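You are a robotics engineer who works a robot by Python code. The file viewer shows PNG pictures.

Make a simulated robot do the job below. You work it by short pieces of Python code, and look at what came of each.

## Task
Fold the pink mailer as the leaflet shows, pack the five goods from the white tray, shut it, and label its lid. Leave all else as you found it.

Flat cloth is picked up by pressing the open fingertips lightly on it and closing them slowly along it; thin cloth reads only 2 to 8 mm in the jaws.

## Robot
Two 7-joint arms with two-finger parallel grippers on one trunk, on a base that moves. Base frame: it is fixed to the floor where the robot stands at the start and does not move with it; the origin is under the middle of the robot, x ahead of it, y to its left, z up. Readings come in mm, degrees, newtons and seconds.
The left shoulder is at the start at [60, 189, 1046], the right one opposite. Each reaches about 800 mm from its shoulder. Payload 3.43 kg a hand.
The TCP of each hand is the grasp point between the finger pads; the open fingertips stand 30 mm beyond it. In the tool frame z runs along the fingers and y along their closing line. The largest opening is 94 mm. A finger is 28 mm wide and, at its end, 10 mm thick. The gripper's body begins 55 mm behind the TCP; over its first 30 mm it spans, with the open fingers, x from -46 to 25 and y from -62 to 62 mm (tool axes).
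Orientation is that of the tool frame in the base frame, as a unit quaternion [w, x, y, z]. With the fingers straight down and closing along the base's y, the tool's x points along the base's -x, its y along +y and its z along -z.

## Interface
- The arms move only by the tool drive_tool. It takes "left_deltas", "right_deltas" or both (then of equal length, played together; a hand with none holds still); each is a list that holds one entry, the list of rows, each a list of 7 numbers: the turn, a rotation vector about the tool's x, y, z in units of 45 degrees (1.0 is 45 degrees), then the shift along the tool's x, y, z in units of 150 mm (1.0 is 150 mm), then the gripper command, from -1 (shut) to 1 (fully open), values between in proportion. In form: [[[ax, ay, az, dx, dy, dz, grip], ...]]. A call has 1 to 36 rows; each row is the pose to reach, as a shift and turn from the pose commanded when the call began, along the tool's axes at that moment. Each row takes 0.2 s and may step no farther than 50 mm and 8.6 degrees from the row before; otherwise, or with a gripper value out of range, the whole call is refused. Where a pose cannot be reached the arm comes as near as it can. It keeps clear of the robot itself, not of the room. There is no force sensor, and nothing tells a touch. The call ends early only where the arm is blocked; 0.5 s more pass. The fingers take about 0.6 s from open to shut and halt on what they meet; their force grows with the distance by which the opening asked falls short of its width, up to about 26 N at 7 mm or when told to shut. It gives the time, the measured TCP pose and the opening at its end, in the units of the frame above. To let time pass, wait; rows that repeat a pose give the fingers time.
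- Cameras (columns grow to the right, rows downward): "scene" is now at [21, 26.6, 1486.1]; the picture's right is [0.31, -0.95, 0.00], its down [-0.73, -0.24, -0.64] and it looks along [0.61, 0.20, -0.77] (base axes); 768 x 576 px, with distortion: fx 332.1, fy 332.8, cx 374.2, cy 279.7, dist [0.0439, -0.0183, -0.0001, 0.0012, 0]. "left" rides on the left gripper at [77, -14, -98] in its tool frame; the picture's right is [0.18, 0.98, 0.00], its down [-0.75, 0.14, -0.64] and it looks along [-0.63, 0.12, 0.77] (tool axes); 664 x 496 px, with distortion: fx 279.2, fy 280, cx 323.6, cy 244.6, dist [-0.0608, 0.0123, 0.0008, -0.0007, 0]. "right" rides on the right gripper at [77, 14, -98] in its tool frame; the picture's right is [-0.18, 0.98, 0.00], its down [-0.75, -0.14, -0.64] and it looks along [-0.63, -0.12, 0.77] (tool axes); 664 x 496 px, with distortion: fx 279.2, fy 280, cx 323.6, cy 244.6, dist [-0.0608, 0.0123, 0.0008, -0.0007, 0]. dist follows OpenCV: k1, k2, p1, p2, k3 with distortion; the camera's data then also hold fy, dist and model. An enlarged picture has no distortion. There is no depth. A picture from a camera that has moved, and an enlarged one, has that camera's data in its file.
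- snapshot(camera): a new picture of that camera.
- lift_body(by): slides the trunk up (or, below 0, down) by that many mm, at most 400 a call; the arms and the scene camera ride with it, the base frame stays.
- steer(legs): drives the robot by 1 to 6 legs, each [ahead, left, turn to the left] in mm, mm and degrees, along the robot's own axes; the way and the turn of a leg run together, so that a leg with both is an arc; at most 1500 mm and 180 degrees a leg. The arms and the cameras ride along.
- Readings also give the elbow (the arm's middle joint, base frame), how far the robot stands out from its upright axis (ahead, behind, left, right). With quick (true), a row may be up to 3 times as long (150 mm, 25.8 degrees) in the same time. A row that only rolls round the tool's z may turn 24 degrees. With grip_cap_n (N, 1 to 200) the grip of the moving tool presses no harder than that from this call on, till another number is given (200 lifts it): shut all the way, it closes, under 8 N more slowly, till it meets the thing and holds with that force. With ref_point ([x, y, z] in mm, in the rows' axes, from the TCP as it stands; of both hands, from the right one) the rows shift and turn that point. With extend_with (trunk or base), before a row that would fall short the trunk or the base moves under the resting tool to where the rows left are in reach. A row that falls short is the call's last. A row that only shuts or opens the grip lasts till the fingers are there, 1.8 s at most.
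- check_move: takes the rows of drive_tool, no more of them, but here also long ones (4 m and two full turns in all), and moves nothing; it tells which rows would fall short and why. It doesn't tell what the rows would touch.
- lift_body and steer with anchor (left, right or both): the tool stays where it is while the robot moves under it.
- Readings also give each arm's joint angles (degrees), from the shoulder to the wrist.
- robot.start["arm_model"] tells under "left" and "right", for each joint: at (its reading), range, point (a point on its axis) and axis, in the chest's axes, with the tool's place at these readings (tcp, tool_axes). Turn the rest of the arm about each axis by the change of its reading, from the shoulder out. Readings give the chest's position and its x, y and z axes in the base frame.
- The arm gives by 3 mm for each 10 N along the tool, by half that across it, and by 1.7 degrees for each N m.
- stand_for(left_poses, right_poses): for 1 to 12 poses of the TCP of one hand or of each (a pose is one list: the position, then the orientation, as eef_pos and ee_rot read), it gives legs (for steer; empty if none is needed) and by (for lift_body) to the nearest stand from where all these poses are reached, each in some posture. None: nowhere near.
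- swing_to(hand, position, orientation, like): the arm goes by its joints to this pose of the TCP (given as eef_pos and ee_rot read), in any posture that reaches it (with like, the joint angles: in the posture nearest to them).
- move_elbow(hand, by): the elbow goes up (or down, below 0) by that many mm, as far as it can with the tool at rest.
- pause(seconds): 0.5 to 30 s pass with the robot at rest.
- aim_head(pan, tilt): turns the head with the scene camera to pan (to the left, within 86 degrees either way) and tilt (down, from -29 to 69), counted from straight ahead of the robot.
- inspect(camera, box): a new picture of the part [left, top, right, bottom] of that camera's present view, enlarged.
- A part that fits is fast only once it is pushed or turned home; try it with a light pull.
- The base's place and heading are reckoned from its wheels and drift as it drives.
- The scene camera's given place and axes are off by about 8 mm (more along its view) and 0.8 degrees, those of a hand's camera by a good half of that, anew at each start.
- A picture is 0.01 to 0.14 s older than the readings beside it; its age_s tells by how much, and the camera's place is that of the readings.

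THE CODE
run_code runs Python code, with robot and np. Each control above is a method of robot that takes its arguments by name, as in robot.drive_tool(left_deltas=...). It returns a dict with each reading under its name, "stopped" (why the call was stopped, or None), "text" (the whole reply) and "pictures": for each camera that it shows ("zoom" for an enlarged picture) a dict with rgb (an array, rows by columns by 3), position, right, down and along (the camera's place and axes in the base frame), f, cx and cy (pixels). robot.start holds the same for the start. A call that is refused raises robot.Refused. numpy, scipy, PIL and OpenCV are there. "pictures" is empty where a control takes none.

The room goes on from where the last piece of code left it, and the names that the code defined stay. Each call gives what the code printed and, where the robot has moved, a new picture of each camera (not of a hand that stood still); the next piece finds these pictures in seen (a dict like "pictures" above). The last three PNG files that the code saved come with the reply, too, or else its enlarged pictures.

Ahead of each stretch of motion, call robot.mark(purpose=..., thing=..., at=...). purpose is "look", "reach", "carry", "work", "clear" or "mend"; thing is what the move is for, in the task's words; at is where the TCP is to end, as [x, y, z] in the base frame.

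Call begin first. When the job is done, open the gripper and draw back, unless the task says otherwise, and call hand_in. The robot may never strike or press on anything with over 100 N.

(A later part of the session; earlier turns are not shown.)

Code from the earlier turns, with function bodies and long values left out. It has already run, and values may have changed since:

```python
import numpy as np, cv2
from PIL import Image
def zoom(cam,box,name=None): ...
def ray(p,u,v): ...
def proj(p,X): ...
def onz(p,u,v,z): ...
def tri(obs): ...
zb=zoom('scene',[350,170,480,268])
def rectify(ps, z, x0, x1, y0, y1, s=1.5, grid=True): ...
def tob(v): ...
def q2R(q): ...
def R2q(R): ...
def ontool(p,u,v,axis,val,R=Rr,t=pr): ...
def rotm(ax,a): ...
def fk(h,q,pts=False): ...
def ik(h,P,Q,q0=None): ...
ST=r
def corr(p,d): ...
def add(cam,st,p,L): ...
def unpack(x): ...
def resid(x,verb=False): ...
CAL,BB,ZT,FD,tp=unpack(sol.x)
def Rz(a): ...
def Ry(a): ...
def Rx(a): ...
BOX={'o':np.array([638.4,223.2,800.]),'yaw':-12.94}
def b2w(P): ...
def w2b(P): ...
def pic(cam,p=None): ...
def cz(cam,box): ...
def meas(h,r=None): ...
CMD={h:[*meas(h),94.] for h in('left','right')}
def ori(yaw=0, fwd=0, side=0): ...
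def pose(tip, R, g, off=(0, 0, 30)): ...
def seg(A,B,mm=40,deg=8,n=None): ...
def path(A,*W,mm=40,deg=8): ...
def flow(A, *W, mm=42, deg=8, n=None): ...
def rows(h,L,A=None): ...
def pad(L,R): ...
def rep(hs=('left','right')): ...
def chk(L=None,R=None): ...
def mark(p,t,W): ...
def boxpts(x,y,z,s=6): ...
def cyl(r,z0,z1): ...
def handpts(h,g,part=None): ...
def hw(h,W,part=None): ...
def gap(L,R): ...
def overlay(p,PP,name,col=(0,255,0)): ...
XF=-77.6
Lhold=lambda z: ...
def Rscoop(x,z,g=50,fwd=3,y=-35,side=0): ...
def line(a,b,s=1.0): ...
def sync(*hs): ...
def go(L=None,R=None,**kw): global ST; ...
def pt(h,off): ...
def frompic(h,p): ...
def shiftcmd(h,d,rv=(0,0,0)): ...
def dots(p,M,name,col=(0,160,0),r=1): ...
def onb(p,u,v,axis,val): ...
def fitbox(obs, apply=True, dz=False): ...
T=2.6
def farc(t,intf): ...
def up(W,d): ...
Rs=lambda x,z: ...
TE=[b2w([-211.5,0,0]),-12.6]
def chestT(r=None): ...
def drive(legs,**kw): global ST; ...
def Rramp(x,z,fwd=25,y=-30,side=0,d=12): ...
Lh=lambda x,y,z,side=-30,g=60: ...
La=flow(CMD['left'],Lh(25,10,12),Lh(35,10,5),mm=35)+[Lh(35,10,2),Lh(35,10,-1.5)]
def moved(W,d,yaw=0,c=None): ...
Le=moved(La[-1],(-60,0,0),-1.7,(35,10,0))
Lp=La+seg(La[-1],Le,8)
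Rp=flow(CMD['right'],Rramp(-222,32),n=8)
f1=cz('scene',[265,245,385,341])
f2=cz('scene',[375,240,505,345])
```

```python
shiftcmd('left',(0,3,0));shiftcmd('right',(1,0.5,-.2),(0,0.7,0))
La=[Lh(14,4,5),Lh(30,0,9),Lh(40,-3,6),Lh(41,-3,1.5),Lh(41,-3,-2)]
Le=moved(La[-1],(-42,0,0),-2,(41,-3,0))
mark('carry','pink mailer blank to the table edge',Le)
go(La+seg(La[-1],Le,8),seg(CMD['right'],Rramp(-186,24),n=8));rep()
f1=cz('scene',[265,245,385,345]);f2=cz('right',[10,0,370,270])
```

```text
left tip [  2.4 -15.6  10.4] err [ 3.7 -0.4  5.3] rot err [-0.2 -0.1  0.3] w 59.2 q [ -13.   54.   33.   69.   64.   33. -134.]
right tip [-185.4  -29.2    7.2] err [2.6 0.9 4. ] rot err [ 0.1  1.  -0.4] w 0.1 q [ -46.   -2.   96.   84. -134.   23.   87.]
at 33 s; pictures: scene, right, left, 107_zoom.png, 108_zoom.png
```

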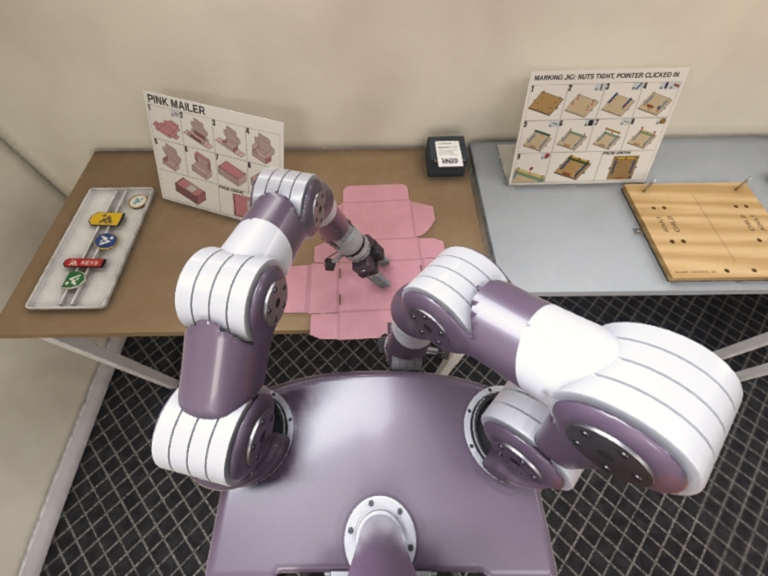

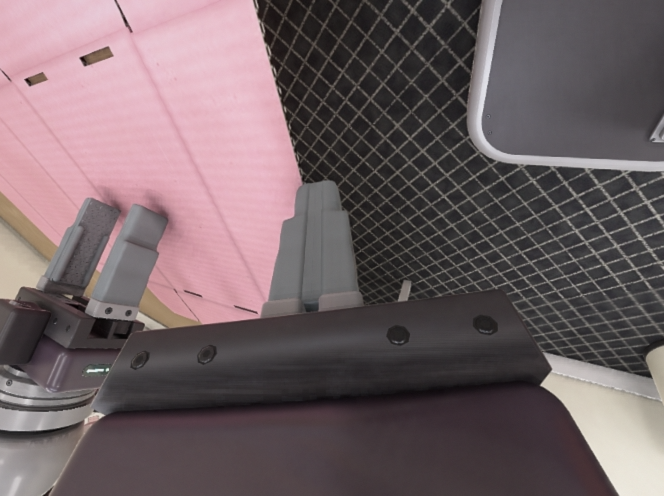

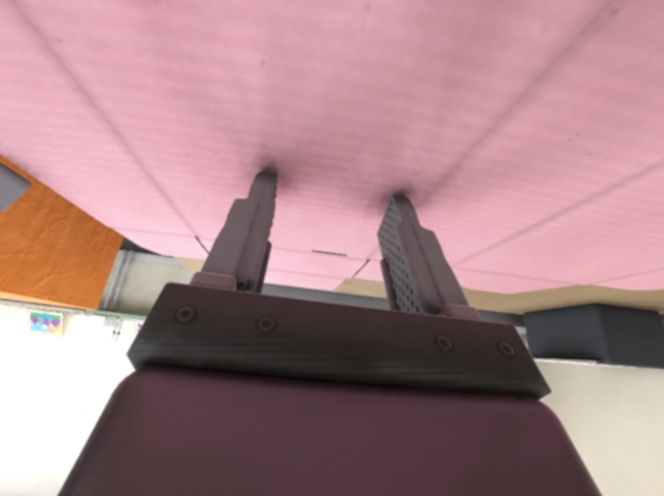

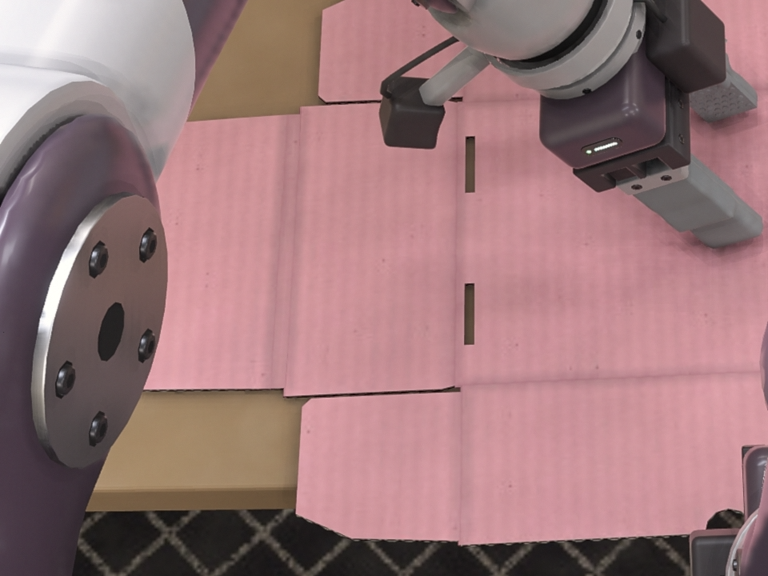

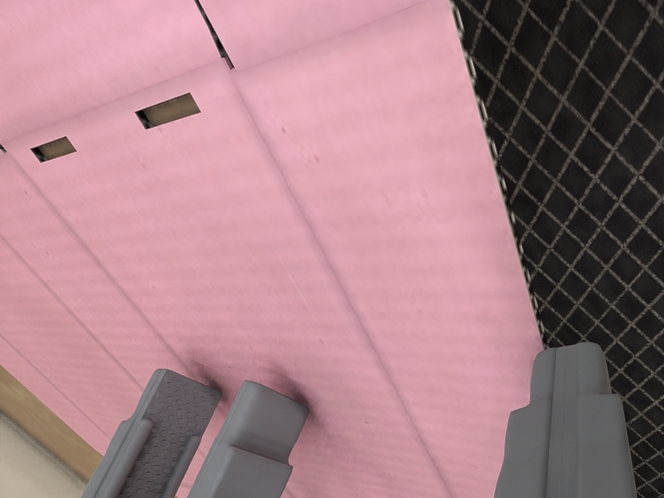

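```python
fitbox([(f1,470.5,136.5,(56.15,114.4,T)),(f1,470,192,(24.9,114.4,T)),(f1,469.5,284,(-24.9,114.4,T)),(f1,469.5,344.5,(-56.15,114.4,T)),(f1,284,395,(-77.7,198.6,T)),(f1,301,107,(77.7,198.6,T)),
(f2,140.5,120.5,(-24.9,-114.4,T)),(f2,195.5,102,(-56.15,-114.4,T)),(f2,36,156,(56.15,-114.4,T)),(f2,71,144,(24.9,-114.4,T))])
print(BOX,w2b(TE[0]),[onb(f1,*uv,2,0).round(1) for uv in[(100,491),(295,489)]])
rep()
P,R=frompic('right',seen['right']);print(w2b(P+R@[0,0,30]))
def fw(t,r=74,**k):
    t=np.radians(t);return Rramp(XF-r*np.cos(t),r*np.sin(t),y=-45,**k)
def ft(t,r=60,fwd=20,y=-45):
    # fingertip's leading corner on the wall's outer face
    t=np.radians(t);return pose([XF-r*np.cos(t)-2.6*np.sin(t),y,r*np.sin(t)-2.6*np.cos(t)+2.6],ori(90,fwd,0),0,(0,-9,29))
sw=[Rramp(-163,12,22,-45),Rramp(-158,1,22,-45)]+[fw(t,fwd=22) for t in(0,5,12,20,30,40,50,60)]+[ft(t) for t in(70,80,90,100,108,115)]
print(gap(None,sw));chk(None,sw)
print([w2b(w[0]+w[1]@[0,-9,29]).round(0) for w in sw])
```

```text
shift(box frame) [-25.55  -3.77   0.  ] dyaw [0.03] res [0.5 0.6 0.5 0.4 0.4 0.3 0.7 0.8 0.7 0.6]
{'o': array([556.56, 231.86, 800.  ]), 'yaw': np.float64(-10.382773120717589)} [-125.44   11.42    0.  ] [array([-118.8,  278.9,    0. ]), array([-122.1,  192.2,    0. ])]
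left tip [ 27.9 -11.9  10.4] err [ 3.7 -0.4  5.3] rot err [-0.2 -0.1  0.3] w 59.2 q [ -13.   54.   33.   69.   64.   33. -134.]
right tip [-159.8  -25.3    7.2] err [2.6 0.9 4. ] rot err [ 0.1  1.  -0.4] w 0.1 q [ -46.   -2.   96.   84. -134.   23.   87.]
[-159.72  -28.71    5.53]
[111. 106. 101. 100.  99.  98.  96.  91.  84.  76.  68.  59.  50.  40.  33.  27.]
16 rows: every row is in reach
[array([-158.,  -45.,   -4.]), array([-153.,  -45.,  -15.]), array([-146.,  -45.,  -16.]), array([-146.,  -45.,  -10.]), array([-145.,  -45.,   -1.]), array([-142.,  -45.,    9.]), array([-136.,  -45.,   21.]), array([-129.,  -45.,   31.]), array([-120.,  -45.,   41.]), array([-109.,  -45.,   48.]), array([-101.,  -45.,   58.]), array([-91., -45.,  61.]), array([-80., -45.,  63.]), array([-70., -45.,  62.]), array([-62., -45.,  60.]), array([-55., -45.,  58.])]
at 33 s; pictures: scene
```

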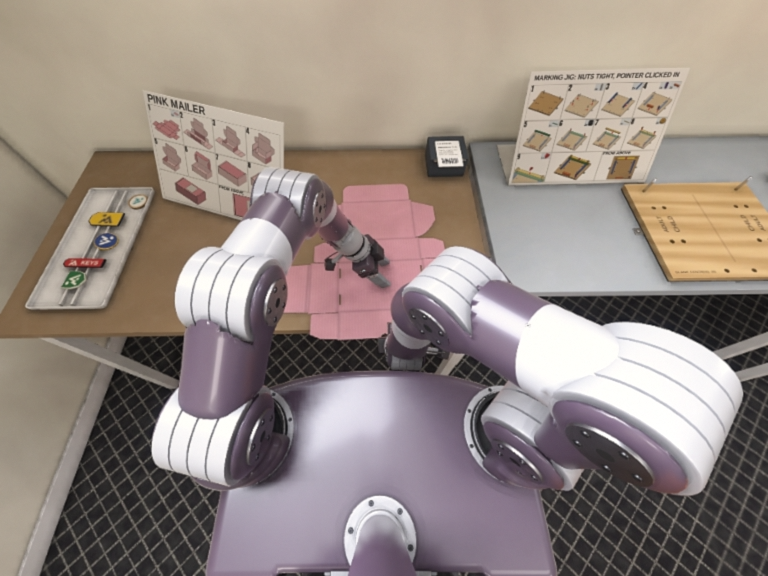

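```python
sw=[Rramp(-168,24,24,-35),Rramp(-166,12,22,-43),Rramp(-161,0,22,-45),Rramp(-156,0,22,-45)]+[fw(t,fwd=22) for t in(2,7,14,22,31,40)]
mark('work','front wall of the pink mailer',sw[-1])
go(None,sw);rep()
f3=cz('left',[0,60,280,270])
```

```text
TEXT ["right hand out of reach, approached as far as the arm can: row 1 (row 1: the arm would meet the robot's body; short by 12.0 mm and 1.0 degrees)"]
left tip [ 27.9 -11.9  10.4] err [ 3.7 -0.4  5.3] rot err [-0.2 -0.1  0.3] w 59.2 q [ -13.   54.   33.   69.   64.   33. -134.]
right tip [-160.   -25.1    7.4] err [-24.2  19.9 -20.1] rot err [ 0.1 -2.1 -0.3] w 0.1 q [ -46.   -2.   96.   84. -134.   23.   87.]
at 34 s; pictures: scene, 113_zoom.png
```

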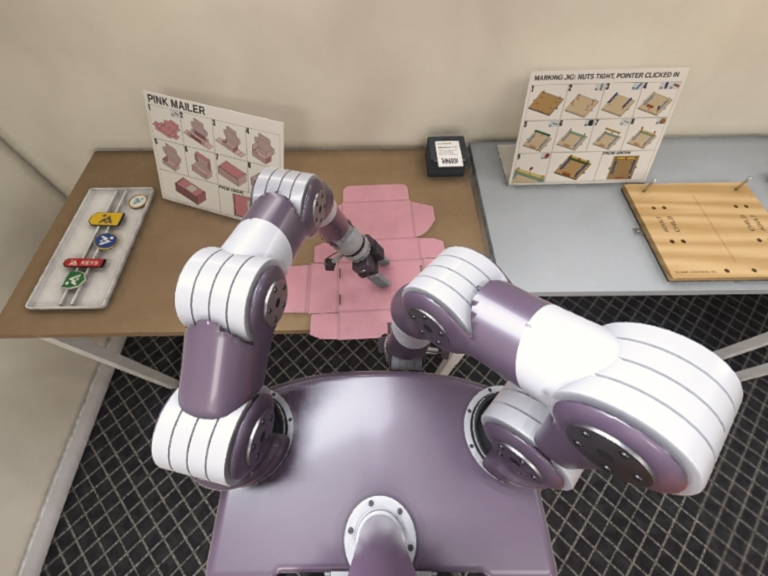

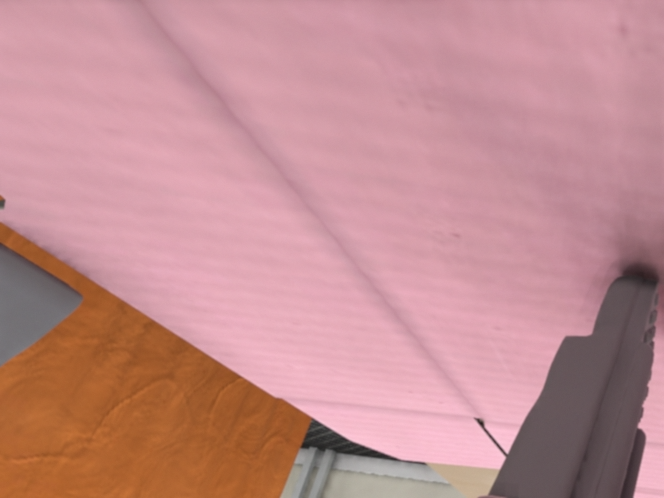

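```python
def go(L=None,R=None,**kw):
    global ST
    L,R,n=pad(L,R)
    for i in range(0,n,36):
        a={}
        if L:a['left_deltas']=[rows('left',L[i:i+36])]
        if R:a['right_deltas']=[rows('right',R[i:i+36])]
        ST=robot.drive_tool(**a,**kw)
        extra=[l for l in ST['text'].split('\n') if not l.startswith(('time_s','left_','right_','trunk travel','robot x','stands out','chest','head pan','left joints allow','right joints allow'))]
        if extra: print('TEXT',extra)
        if ST['stopped'] or any('out of reach' in l for l in extra):
            print('STOPPED',ST['stopped'],'offset',i);rep();raise RuntimeError('stopped or short')
        if L:CMD['left']=list(L[i:i+36][-1])
        if R:CMD['right']=list(R[i:i+36][-1])
    return ST
sync('right')
sw=[Rramp(-164,24,20,-30),Rramp(-163,12,19,-38),Rramp(-160,0,19,-45),Rramp(-156,0,19,-45)]+[fw(t,fwd=f) for t,f in((2,19),(7,20),(14,21),(22,22),(31,23),(40,24))]
chk(None,sw)
print([w2b(w[0]+w[1]@[0,-9,29]).round(0) for w in [CMD['right']]+sw])
```

```text
10 rows: every row is in reach
[array([-152.,  -25.,   12.]), array([-159.,  -30.,    8.]), array([-158.,  -38.,   -4.]), array([-155.,  -45.,  -16.]), array([-151.,  -45.,  -16.]), array([-147.,  -45.,  -14.]), array([-146.,  -45.,   -7.]), array([-144.,  -45.,    2.]), array([-141.,  -45.,   12.]), array([-135.,  -45.,   22.]), array([-128.,  -45.,   32.])]
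at 34 s; pictures: scene
```

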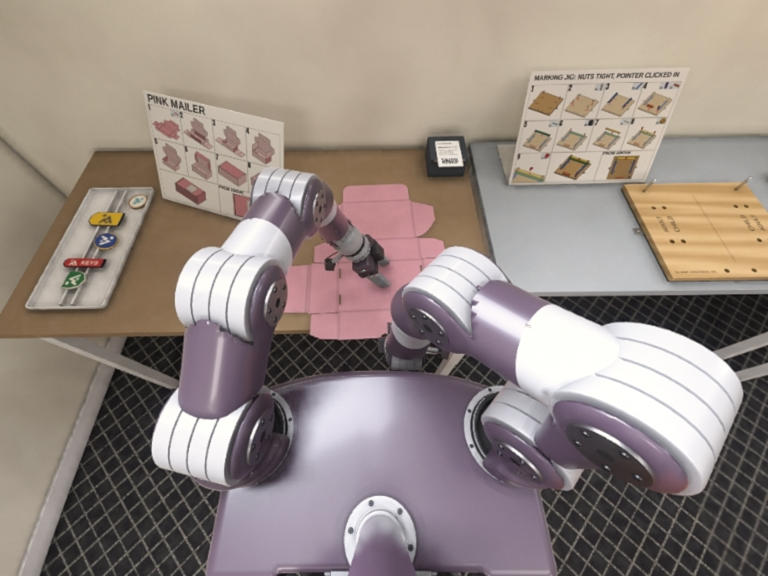

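```python
mark('work','front wall of the pink mailer',sw[-1])
go(None,sw);rep()
f3=cz('left',[0,60,280,270])
```

```text
left tip [ 27.7 -12.3  10.3] err [ 3.5 -0.9  5.3] rot err [-0.1 -0.2  0.2] w 59.2 q [ -13.   54.   33.   69.   63.   33. -134.]
right tip [-141.4  -47.8   24.6] err [-5.1 -2.6 -2.4] rot err [-0.5  0.4  0.3] w 0.1 q [ -37.   -3.   91.   90. -140.   21.   84.]
at 36 s; pictures: scene, right, 118_zoom.png
```

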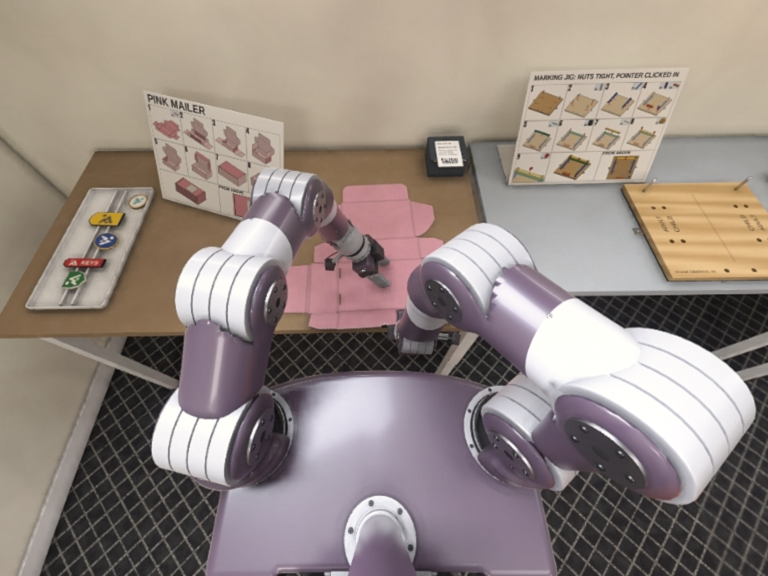

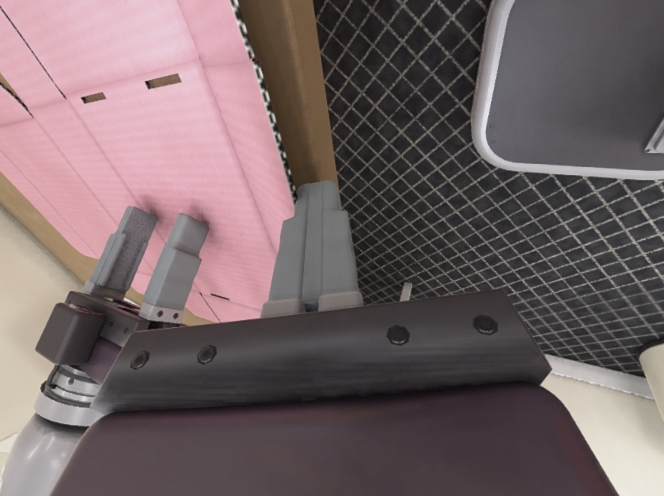

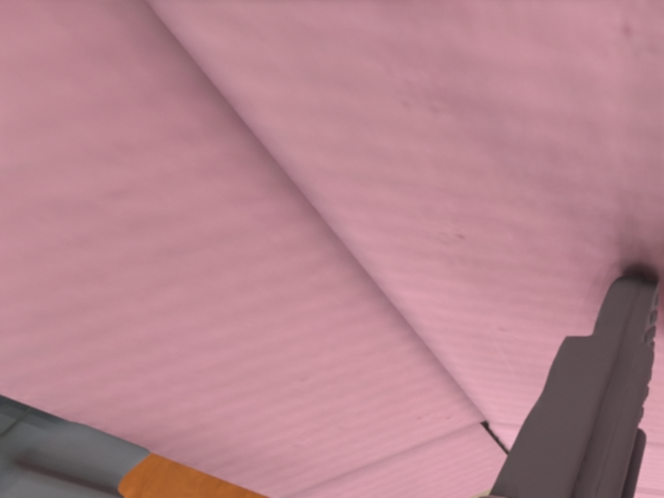

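```python
def wallang(p,u,v,X0=-77.6,r=75.8,sg=-1,z0=2.6):
    # ray meets the cylinder of radius r about the crease (along Y)
    oo,d=ray(p,u,v);oo=w2b(oo);d=d@Rz(BOX['yaw']);a=oo[[0,2]]-[X0,z0];b=d[[0,2]]
    ts=np.roots([b@b,2*a@b,a@a-r*r]).real
    return [(round(float(np.degrees(np.arctan2((a+b*t)[1],sg*(a+b*t)[0]))),1),(oo+d*t).round(1)) for t in sorted(ts)]
print(wallang(f3,150,455),wallang(f3,0,395))
print(pt('right',(0,-9,29)),pt('right',(0,-10,12)))
P,R=frompic('right',seen['right']);print(w2b(P)-w2b(CMD['right'][0]))
f4=cz('right',[230,120,390,240])
```

```text
[(117.1, array([-43. ,  53.2,  70. ])), (34.6, array([-140. ,  -62.4,   45.7]))] [(117.4, array([-42.8,  68.6,  69.9])), (34.1, array([-140.4,  -21.8,   45. ]))]
[-133.55  -47.68   29.11] [-139.43  -47.58   45.1 ]
[-4.84 -3.8  -1.34]
at 36 s; pictures: 120_zoom.png
```

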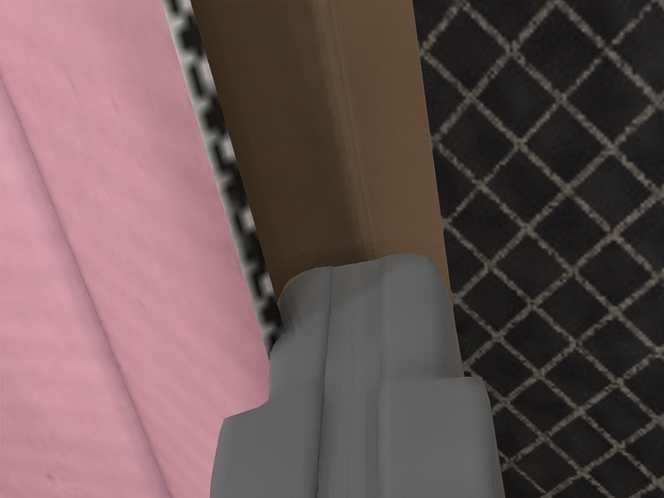

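```python
shiftcmd('right',(-3.3,-2.8,-1.8))
sw=[fw(t,r=73,fwd=23) for t in(46,55,63)]+[ft(t,r=61,fwd=22) for t in(72,82,92,101,109,115)]
mark('work','front wall of the pink mailer',sw[-1])
go(None,sw);rep()
g1=cz('scene',[290,270,470,345]);g2=cz('right',[0,0,400,300])
mark('clear','front wall of the pink mailer',ft(60,r=68))
go(None,[ft(t,r=r,fwd=22) for t,r in((105,62),(90,64),(75,66),(58,68))]);rep()
g3=cz('scene',[290,270,470,345])
Image.fromarray(np.vstack([g1['rgb'],g3['rgb']])).save('o1.png');Image.fromarray(g2['rgb']).save('o2.png')
```

```text
left tip [ 26.1 -12.2   9.8] err [ 1.8 -0.8  4.8] rot err [-0.1 -0.2  0.2] w 59.2 q [ -13.   53.   33.   69.   64.   33. -134.]
right tip [-61.7 -44.2  55.1] err [0.5 0.9 0.4] rot err [-0.2  0.1  0. ] w 0.1 q [ -27.    9.   70.   90. -132.   12.   66.]
left tip [ 26.1 -12.2   9.9] err [ 1.9 -0.8  4.8] rot err [-0.3 -0.2  0.1] w 59.2 q [ -13.   54.   33.   69.   64.   33. -134.]
right tip [-120.3  -43.1   55.3] err [3.4 1.9 0.7] rot err [-0.1 -0.3  0.1] w 0.1 q [ -34.   -3.   81.   95. -136.   17.   77.]
at 40 s; pictures: scene, right, o1.png, o2.png
```

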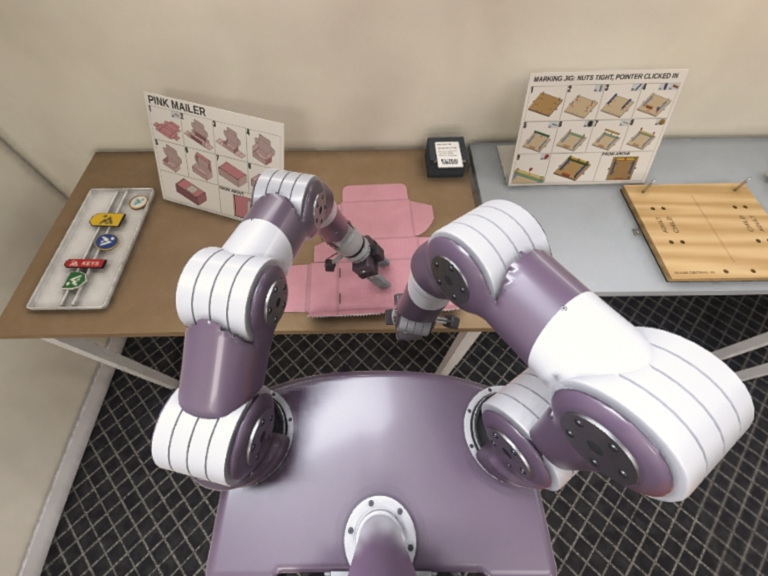

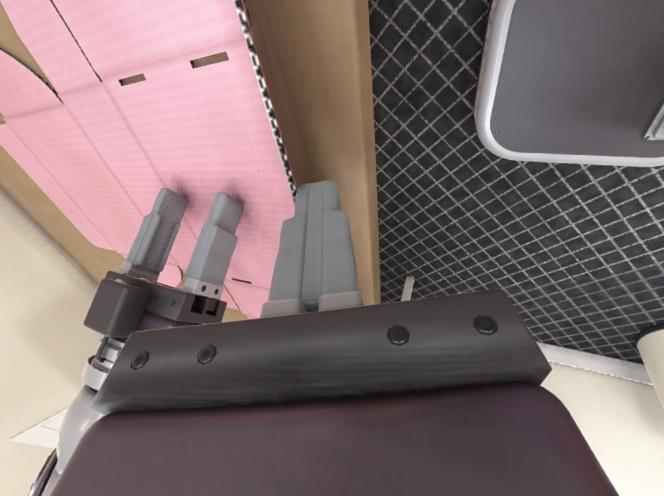

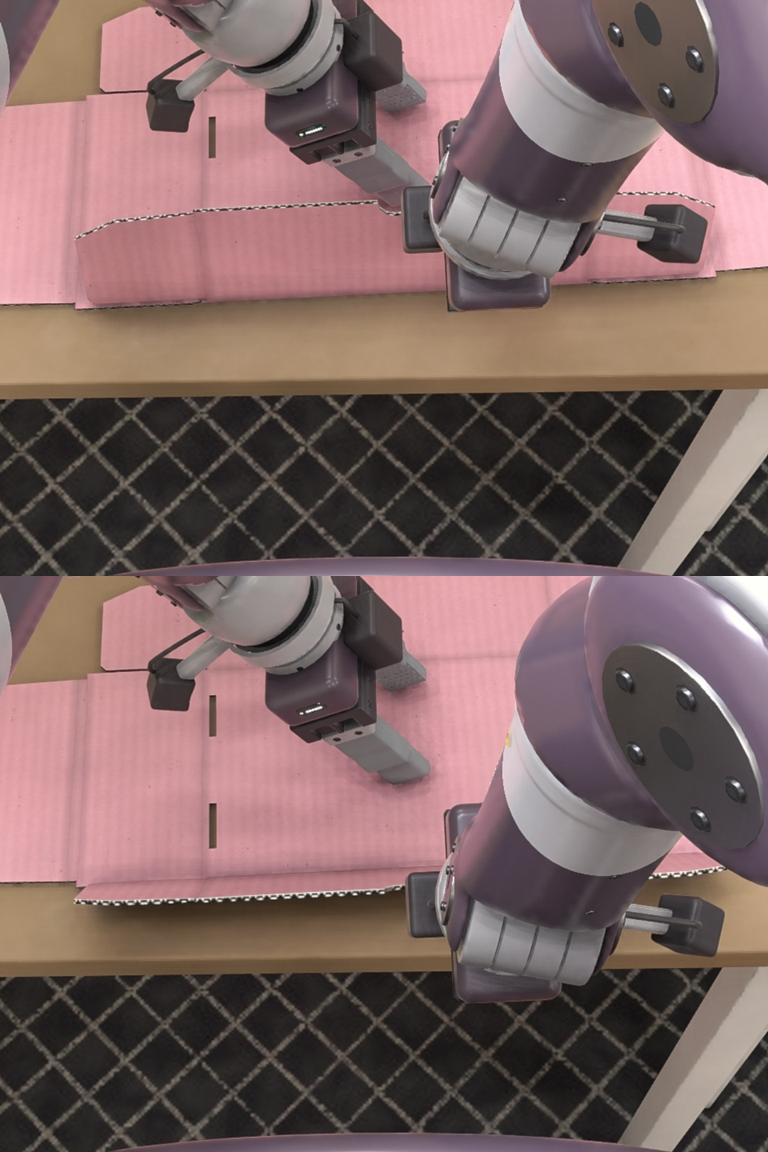

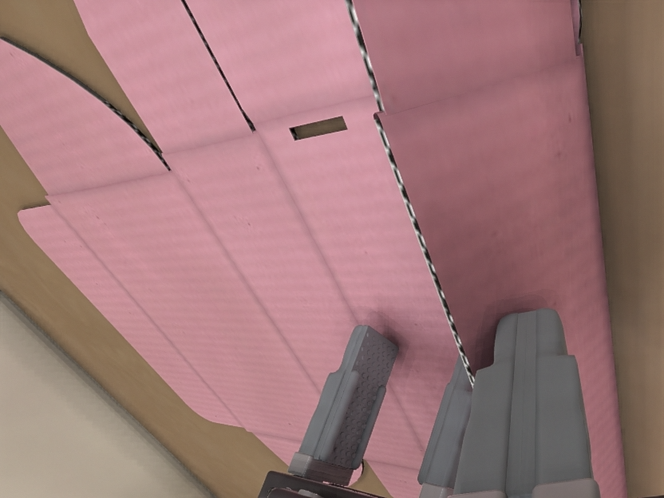

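```python
print(wallang(g1,195,212),wallang(g3,190,323))
g4=cz('right',[230,120,390,240])
mark('clear','front wall of the pink mailer',fw(30,r=82))
go(None,[fw(t,r=r,fwd=21) for t,r in((48,79),(38,82),(28,84))]);rep(['right'])
g5=cz('scene',[290,270,470,345]);g6=cz('right',[150,60,390,240])
Image.fromarray(g5['rgb']).save('o1.png');Image.fromarray(np.hstack([g4['rgb'],g6['rgb']])).save('o2.png')
```

```text
[(113.7, array([-47.1, 118.5,  72. ])), (-169.8, array([ -3. , 128. , -10.8]))] [(60.9, array([-114.5,  121.3,   68.8])), (-108.2, array([-53.9, 137.5, -69.4]))]
right tip [-150.9  -42.2   19.3] err [3.7 2.8 0.2] rot err [-0.1 -0.1  0.1] w 0.1 q [ -38.    0.   88.   90. -143.   20.   88.]
at 41 s; pictures: scene, right, o1.png, o2.png
```

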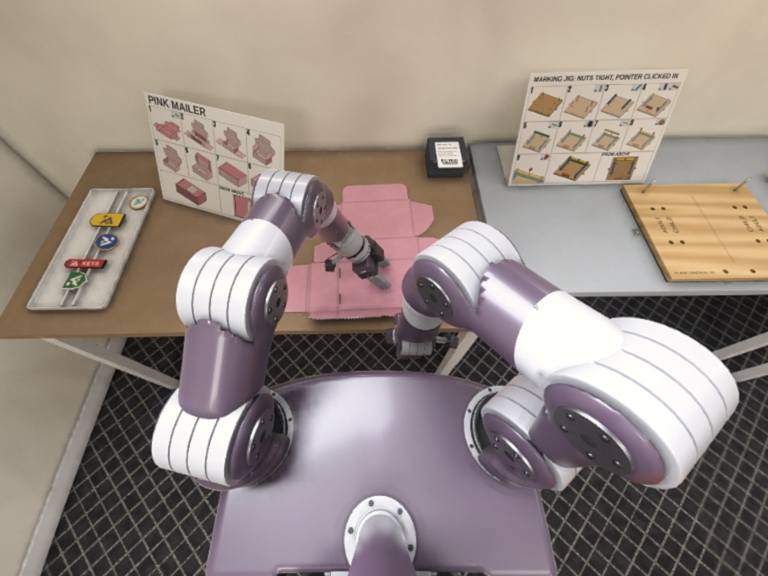

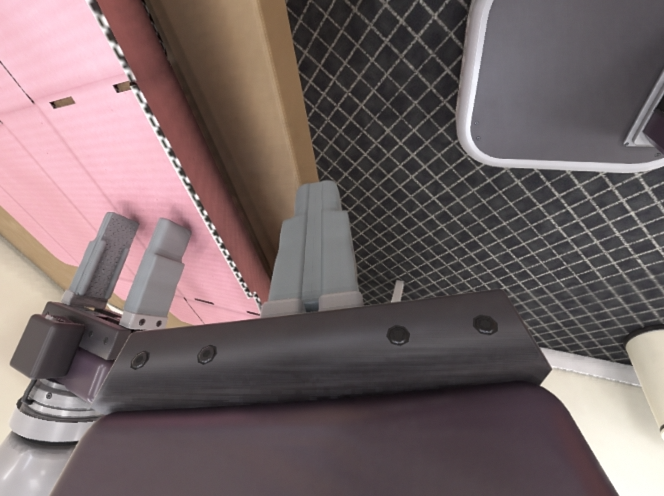

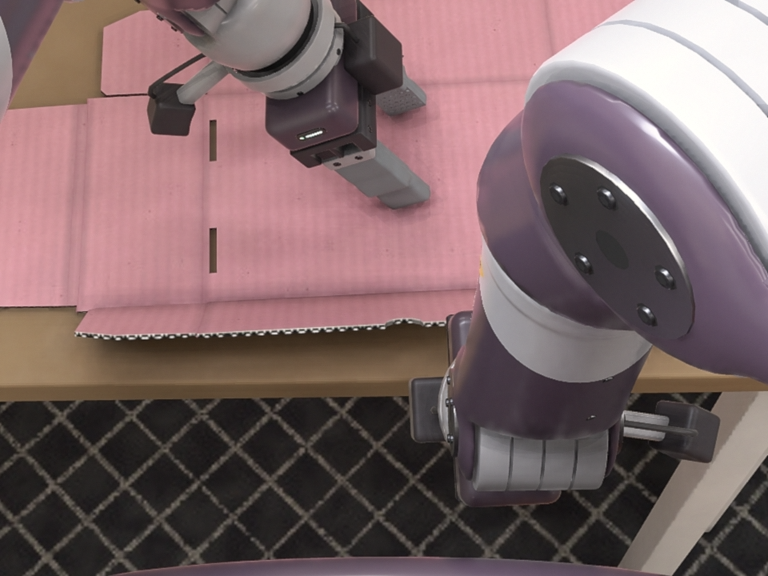

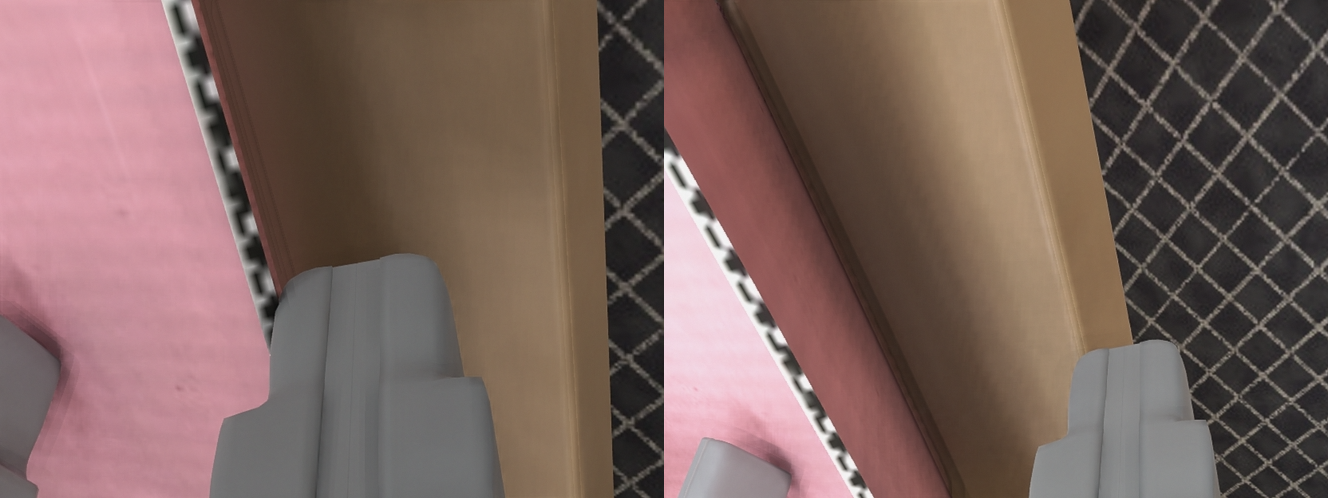

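```python
print(wallang(g5,195,332),wallang(g5,380,325))
print(wallang(g6,0,165),wallang(g6,190,495))
print(onb(g5,213,120,2,T),onb(g5,213,272,2,T))
```

```text
[(57.2, array([-118.7,  118.9,   66.3])), (-103.7, array([-59.6, 134.4, -71. ]))] [(56.6, array([-119.3,   14.4,   65.9])), (-103.1, array([-60.5,  10.7, -71.2]))]
[(55.3, array([-120.8, -108.5,   64.9])), (-162.8, array([ -5.2, -90.7, -19.8]))] [(55.0, array([-121. ,  -58.1,   64.7])), (-162.2, array([ -5.4,  25.7, -20.6]))]
[ 60.59 115.92   2.6 ] [-51.19 115.29   2.6 ]
at 41 s; pictures: none, as the robot has not moved
```

```python
fitbox([(g5,213,120,(56.15,114.4,T)),(g5,213,160.5,(24.9,114.4,T)),(g5,213,228.5,(-24.9,114.4,T)),(g5,213,272,(-56.15,114.4,T)),(g5,88,99,(77.7,198.6,T)),(g5,77,310,(-77.7,198.6,T))])
shiftcmd('right',(2.5,1.8,.4))
print(wallang(g5,195,332)[0],wallang(g6,0,165)[0]);rep()
def sl(W,dx): return up(W,(dx,0,0))
sw=[fw(40,r=78,fwd=22),fw(50,r=75,fwd=23),fw(62,r=73,fwd=23)]+[sl(ft(t,r=61,fwd=f,y=y),d) for t,f,y,d in((75,22,-47,.5),(88,22,-50,1),(100,22,-53,1.5),(111,22,-55,2),(121,22,-55,2.5),(129,21,-55,3),(136,20,-55,3),(143,19,-55,3),(149,18,-55,3))]
L0=CMD['left']
Lup=pose([-30,70,150],ori(-90,0,-22),60)
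Lp=[L0]*7+flow(L0,up(L0,(6,14,30)),up(L0,(5,55,85)),n=5)
print(gap(Lp,sw));chk(Lp,sw)
```

```text
shift(box frame) [5.21 1.13 0.  ] dyaw [0.3] res [0.2 0.1 0.2 0.3 0.5 0.5]
(53.9, array([-122.2,  118.6,   63.9])) (52.6, array([-123.7, -108.5,   62.8]))
left tip [ 20.8 -13.5   9.9] err [ 1.8 -0.8  4.8] rot err [-0.3 -0.2  0.1] w 59.2 q [ -13.   54.   33.   69.   64.   33. -134.]
right tip [-156.3  -42.5   19.3] err [ 1.2  1.  -0.2] rot err [-0.1 -0.1  0.1] w 0.1 q [ -38.    0.   88.   90. -143.   20.   88.]
[89. 81. 70. 62. 51. 41. 33. 26. 21. 30. 42. 50.]
12 rows: every row is in reach
at 41 s; pictures: scene
```

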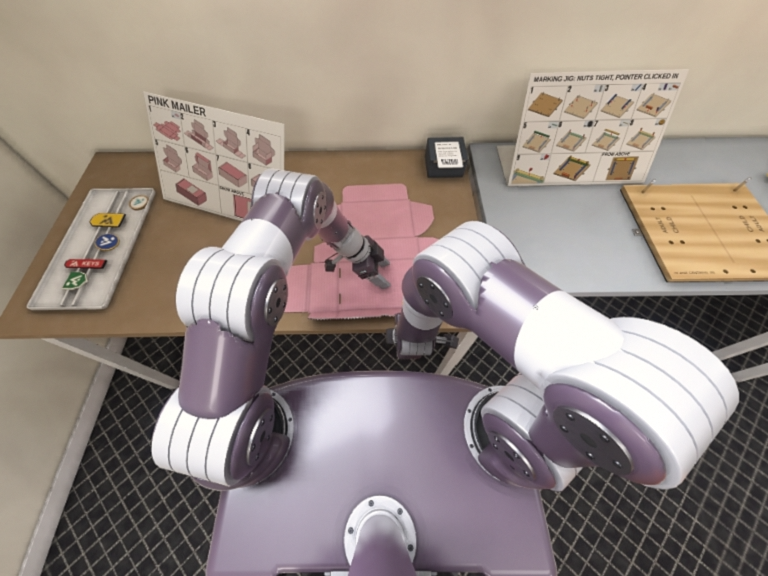

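```python
Lp=[L0]*7+flow(L0,up(L0,(12,14,30)),up(L0,(15,55,85)),n=5)
mark('work','front wall of the pink mailer',sw[-1])
go(Lp,sw);rep()
g1=cz('scene',[290,260,470,335]);g2=cz('right',[0,0,400,300])
mark('clear','front wall of the pink mailer',ft(75,r=64))
back=[sl(ft(t,r=r,fwd=20,y=-55),3) for t,r in((141,61),(130,61),(118,62),(105,63),(90,64),(76,66),(64,68))]
go(None,back);rep(['right'])
g3=cz('scene',[290,260,470,335]);g4=cz('right',[0,0,400,300])
Image.fromarray(np.vstack([g1['rgb'],g3['rgb']])).save('o1.png');Image.fromarray(np.hstack([g2['rgb'],g4['rgb']])).save('o2.png')
```

```text
left tip [32.5 42.9 90.8] err [-1.4  0.5  0.8] rot err [ 0.1 -0.   0.1] w 60.0 q [  -6.   41.   31.   79.   53.   38. -129.]
right tip [-32.  -55.2  32.1] err [-0.2 -0.2 -0.4] rot err [-0.1 -0.1  0.4] w 0.1 q [ -22.   24.   58.   86. -133.    8.   61.]
right tip [-115.1  -54.7   59.9] err [-0.3  0.3  1.3] rot err [ 0.  -0.2  0.4] w 0.1 q [ -29.   -0.   77.   96. -139.   14.   75.]
at 45 s; pictures: scene, right, left, o1.png, o2.png
```

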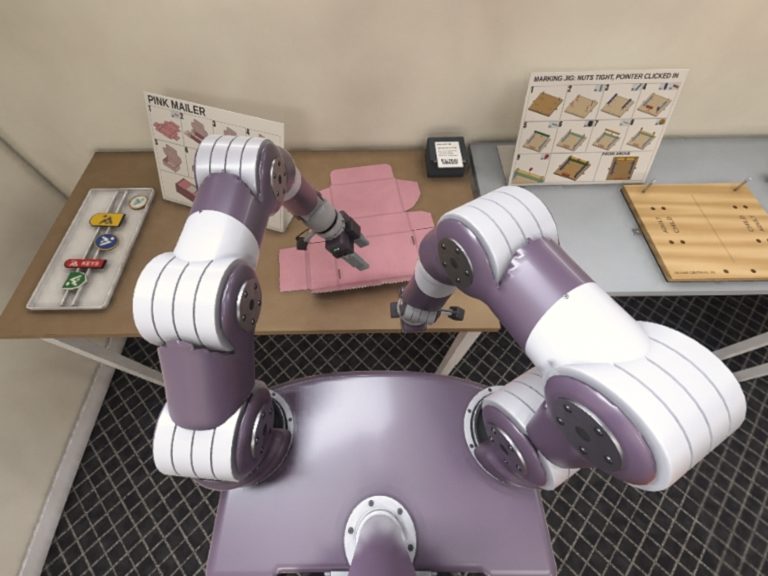

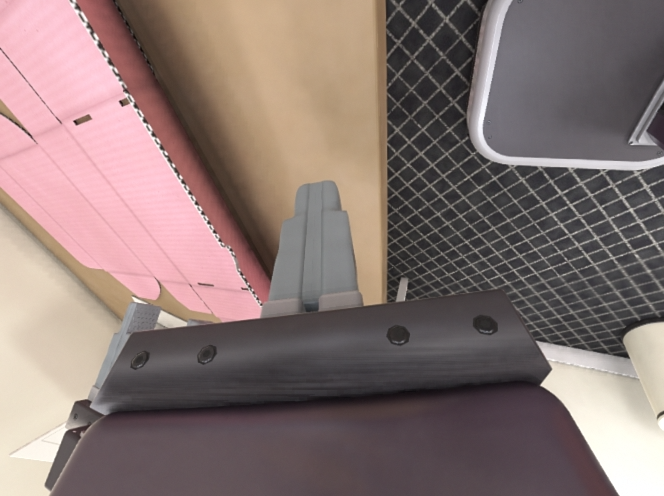

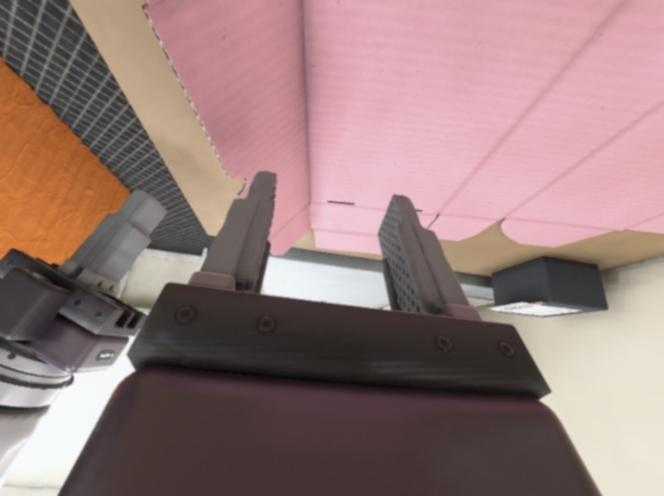

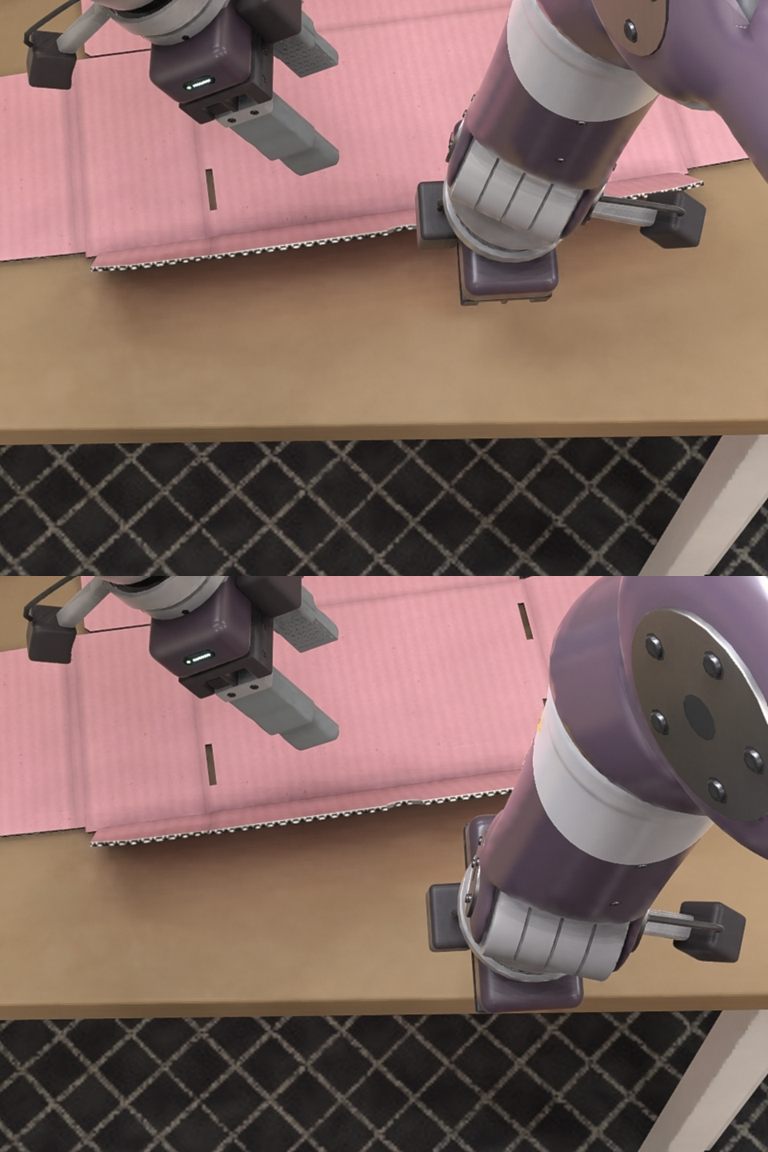

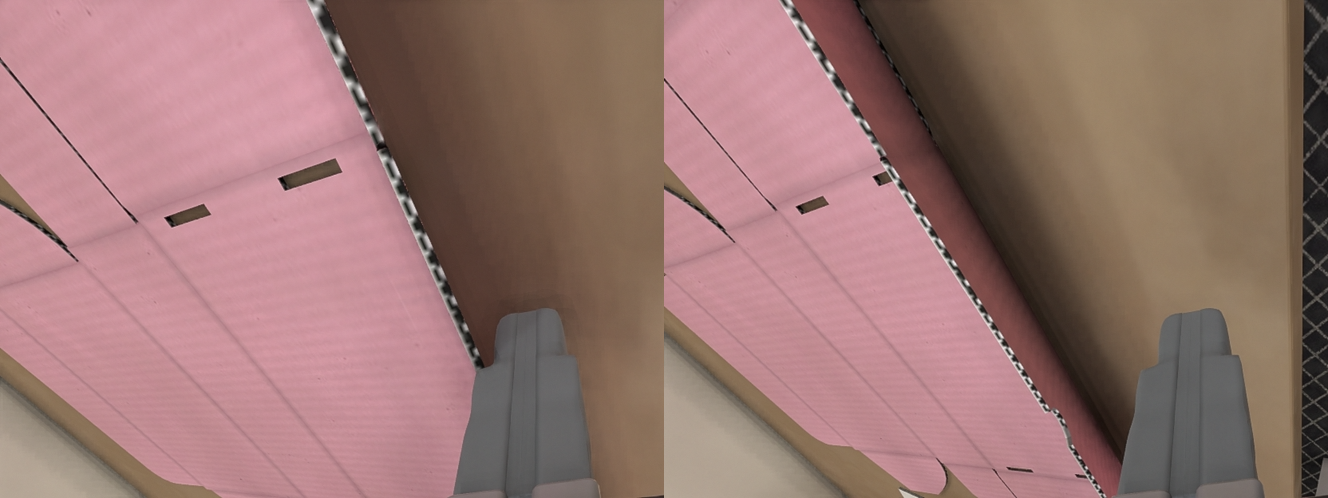

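```python
f1=cz('scene',[270,205,390,301]);f2=cz('scene',[335,200,445,290])
```

```text
at 45 s; pictures: 141_zoom.png, 142_zoom.png
```

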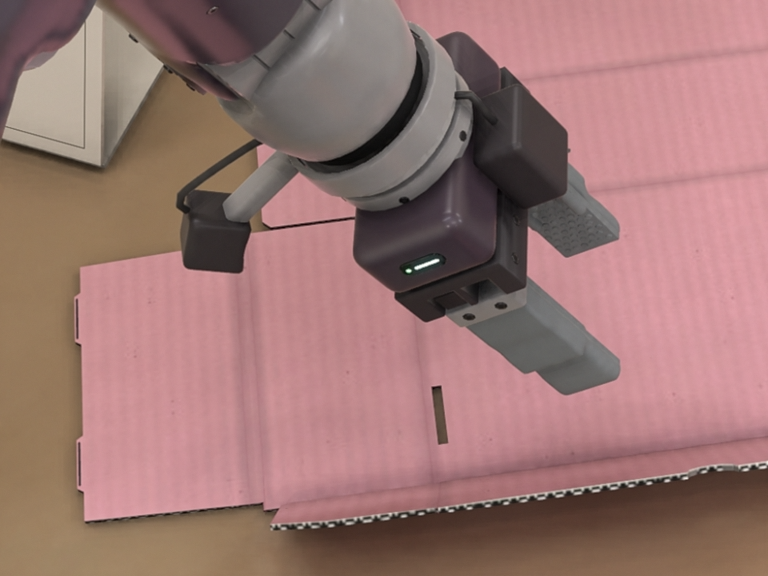

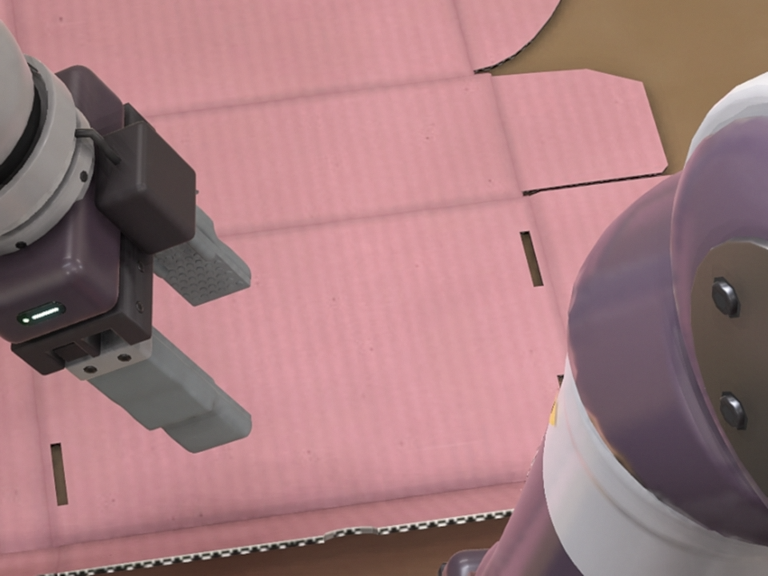

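```python
fitbox([(f1,436.5,386,(-24.9,114.4,T)),(f1,443,443.5,(-56.15,114.4,T)),(f1,84,520,(-70.7,279.8,T)),(f1,79,267,(70.7,279.8,T)),(f1,264,509,(-77.7,198.6,T)),
(f2,524.5,232,(56.15,-114.4,T)),(f2,538.5,286,(24.9,-114.4,T)),(f2,55.5,444,(-24.9,114.4,T)),(f2,63,504.5,(-56.15,114.4,T)),(f2,643,82,(135.9,-190,T))])
print(BOX,w2b(TE[0]))
print(wallang(f1,450,505)[0],wallang(f2,450,517)[0],wallang(g4,205,162)[0]);rep()
print('robot',w2b([*ST['robot x, y, heading'][:2],0]),'leaflet',onb(f1,102,168,2,0))
zb2=zb
for n,uv in dict(backR=(517,403),lidR0=(507,398),lidR1=(615,234),tuckR=(625,153),dustR1=(714,307),dustR2=(678,369)).items():
    oo,d=ray(corr(zb,CAL['scene']),*uv);Pw=oo+d*(802.6-oo[2])/d[2];print(n,(Pw-[637.86,223.11,800])@Rz(-12.93))
```

```text
shift(box frame) [88.03  6.38  0.  ] dyaw [5.9] res [0.3 0.1 0.3 0.3 0.2 0.4 0.4 0.2 0.3 0.2]
{'o': array([649.67, 222.91, 800.  ]), 'yaw': np.float64(-4.1827250598808785)} [-216.99   27.04    0.  ]
(54.1, array([-122.1,  112.2,   64. ])) (54.3, array([-121.9,  -40.3,   64.1])) (55.8, array([-120.2, -118.6,   65.3]))
left tip [-51.6  41.9  91. ] err [-1.4  0.5  1. ] rot err [0. 0. 0.] w 60.0 q [  -6.   41.   32.   78.   53.   39. -129.]
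right tip [-208.3  -39.9   59.9] err [-0.3  0.3  1.3] rot err [-0.  -0.2  0.4] w 0.1 q [ -29.   -0.   77.   96. -139.   14.   75.]
robot [-539.38   85.98 -800.  ] leaflet [131.84 268.33   0.  ]
backR [ 153.22 -117.67    2.6 ]
lidR0 [ 154.04 -111.87    2.6 ]
lidR1 [ 301.74 -110.13    2.6 ]
tuckR [371.84 -87.97   2.6 ]
dustR1 [ 271.47 -177.43    2.6 ]
dustR2 [ 217.03 -178.25    2.6 ]
at 45 s; pictures: none, as the robot has not moved
```

```python
def Lh2(x,y,z,fwd=8,side=-28,g=0):
    R=ori(-90,fwd,side);F=handpts('left',g,'f')@R.T;k=np.argmin(F[:,2]);off=handpts('left',g,'f')[k]
    return pose([x,y,z],R,g,off)
def sweep_clear(h,W,X0=-77.6,r=79):
    Q=w2b(hw(h,W));Q=Q[np.abs(Q[:,1])<192];return np.hypot(Q[:,0]-X0,Q[:,2]).min()-r
for x,f in((45,0),(45,8),(45,14),(35,10)):
    W=Lh2(x,20,-3,f);print(x,f,sweep_clear('left',W).round(0),end=' ');chk(flow(CMD['left'],W))
Lw=Lh2(45,20,-3,8)
sw=[sl(ft(t,r=62,fwd=f,y=-62),d) for t,f,d in((58,22,0),(72,22,0),(86,22,0),(99,22,0),(111,22,0),(122,22,0),(132,21,0),(141,20,0),(148,19,0),(154,17,0),(160,15,0))]
print(gap([Lw],sw))
```

```text
45 0 13.0 4 rows: every row is in reach
45 8 7.0 4 rows: every row is in reach
45 14 -3.0 4 rows: every row is in reach
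35 10 -3.0 4 rows: every row is in reach
[103.  92.  80.  69.  60.  52.  45.  39.  35.  31.  28.]
at 45 s; pictures: scene
```

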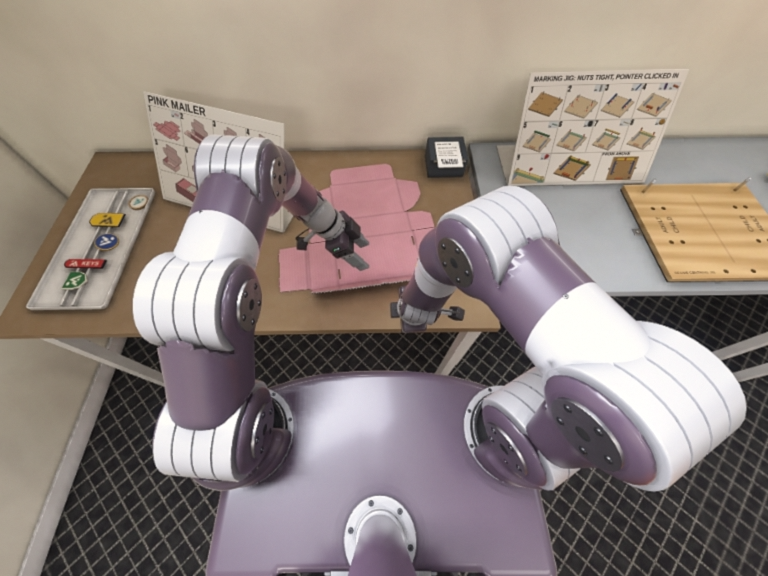

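```python
shiftcmd('left',(-.7,0.3,.5))
Lw=Lh(48,15,-3.5,-28,30)
La=flow(CMD['left'],Lh(40,20,25,-28,35),Lh(48,15,6,-28,30),mm=35)+[Lh(48,15,1,-28,30),Lw]
Ra=flow(CMD['right'],fw(52,r=84,fwd=22),n=len(La))
print(sweep_clear('left',Lw))
sw=[fw(56,r=77,fwd=22)]+[ft(t,r=62,fwd=f,y=y) for t,f,y in((70,22,-50),(83,22,-52),(96,22,-54),(108,22,-55),(119,22,-55),(129,21,-55),(137,20,-55),(143,19,-55),(148,18,-55))]
mark('reach','front wall of the pink mailer',Ra[-1]);go(La,Ra);rep()
mark('work','front wall of the pink mailer',sw[-1]);go(None,sw);rep()
g1=cz('scene',[290,215,470,310]);g2=cz('right',[0,0,400,300])
mark('clear','front wall of the pink mailer',ft(75,r=64))
back=[ft(t,r=r,fwd=20,y=-55) for t,r in((141,62),(130,62),(118,62),(105,63),(90,64),(76,66),(62,68))]
go(None,back);rep()
g3=cz('scene',[290,215,470,310]);g4=cz('right',[0,0,400,300])
Image.fromarray(np.vstack([g1['rgb'],g3['rgb']])).save('o1.png');Image.fromarray(np.hstack([g2['rgb'],g4['rgb']])).save('o2.png')
```

```text
14.644453746116113
left tip [49.8  1.   9.7] err [ 1.8 -1.5  6.5] rot err [-0.3 -0.2 -0. ] w 29.8 q [  -8.   74.   15.   48.   42.   42. -105.]
right tip [-133.2  -45.    45. ] err [-1.5  0.  -0.8] rot err [-0.1 -0.3  0.2] w 0.1 q [ -22.   11.   74.   80. -145.    9.   67.]
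left tip [50.6  0.8  9.7] err [ 2.3 -1.6  6.5] rot err [-0.5 -0.5  0.3] w 29.5 q [  -8.   74.   15.   47.   42.   42. -105.]
right tip [-35.9 -54.6  37.3] err [-1.4  0.3  3.3] rot err [-0.  -0.2  0.2] w 0.1 q [ -17.   58.    3.  102. -118.    3.   36.]
left tip [50.1  2.1  9.7] err [ 1.9 -0.4  6.5] rot err [-0.3 -0.4  0.1] w 29.9 q [  -8.   74.   15.   47.   42.   42. -105.]
right tip [-119.2  -53.8   58. ] err [0.6 1.3 0.5] rot err [-0.3 -0.4  0.2] w 0.1 q [ -20.   15.   64.   85. -137.    6.   58.]
at 52 s; pictures: scene, right, left, o1.png, o2.png
```

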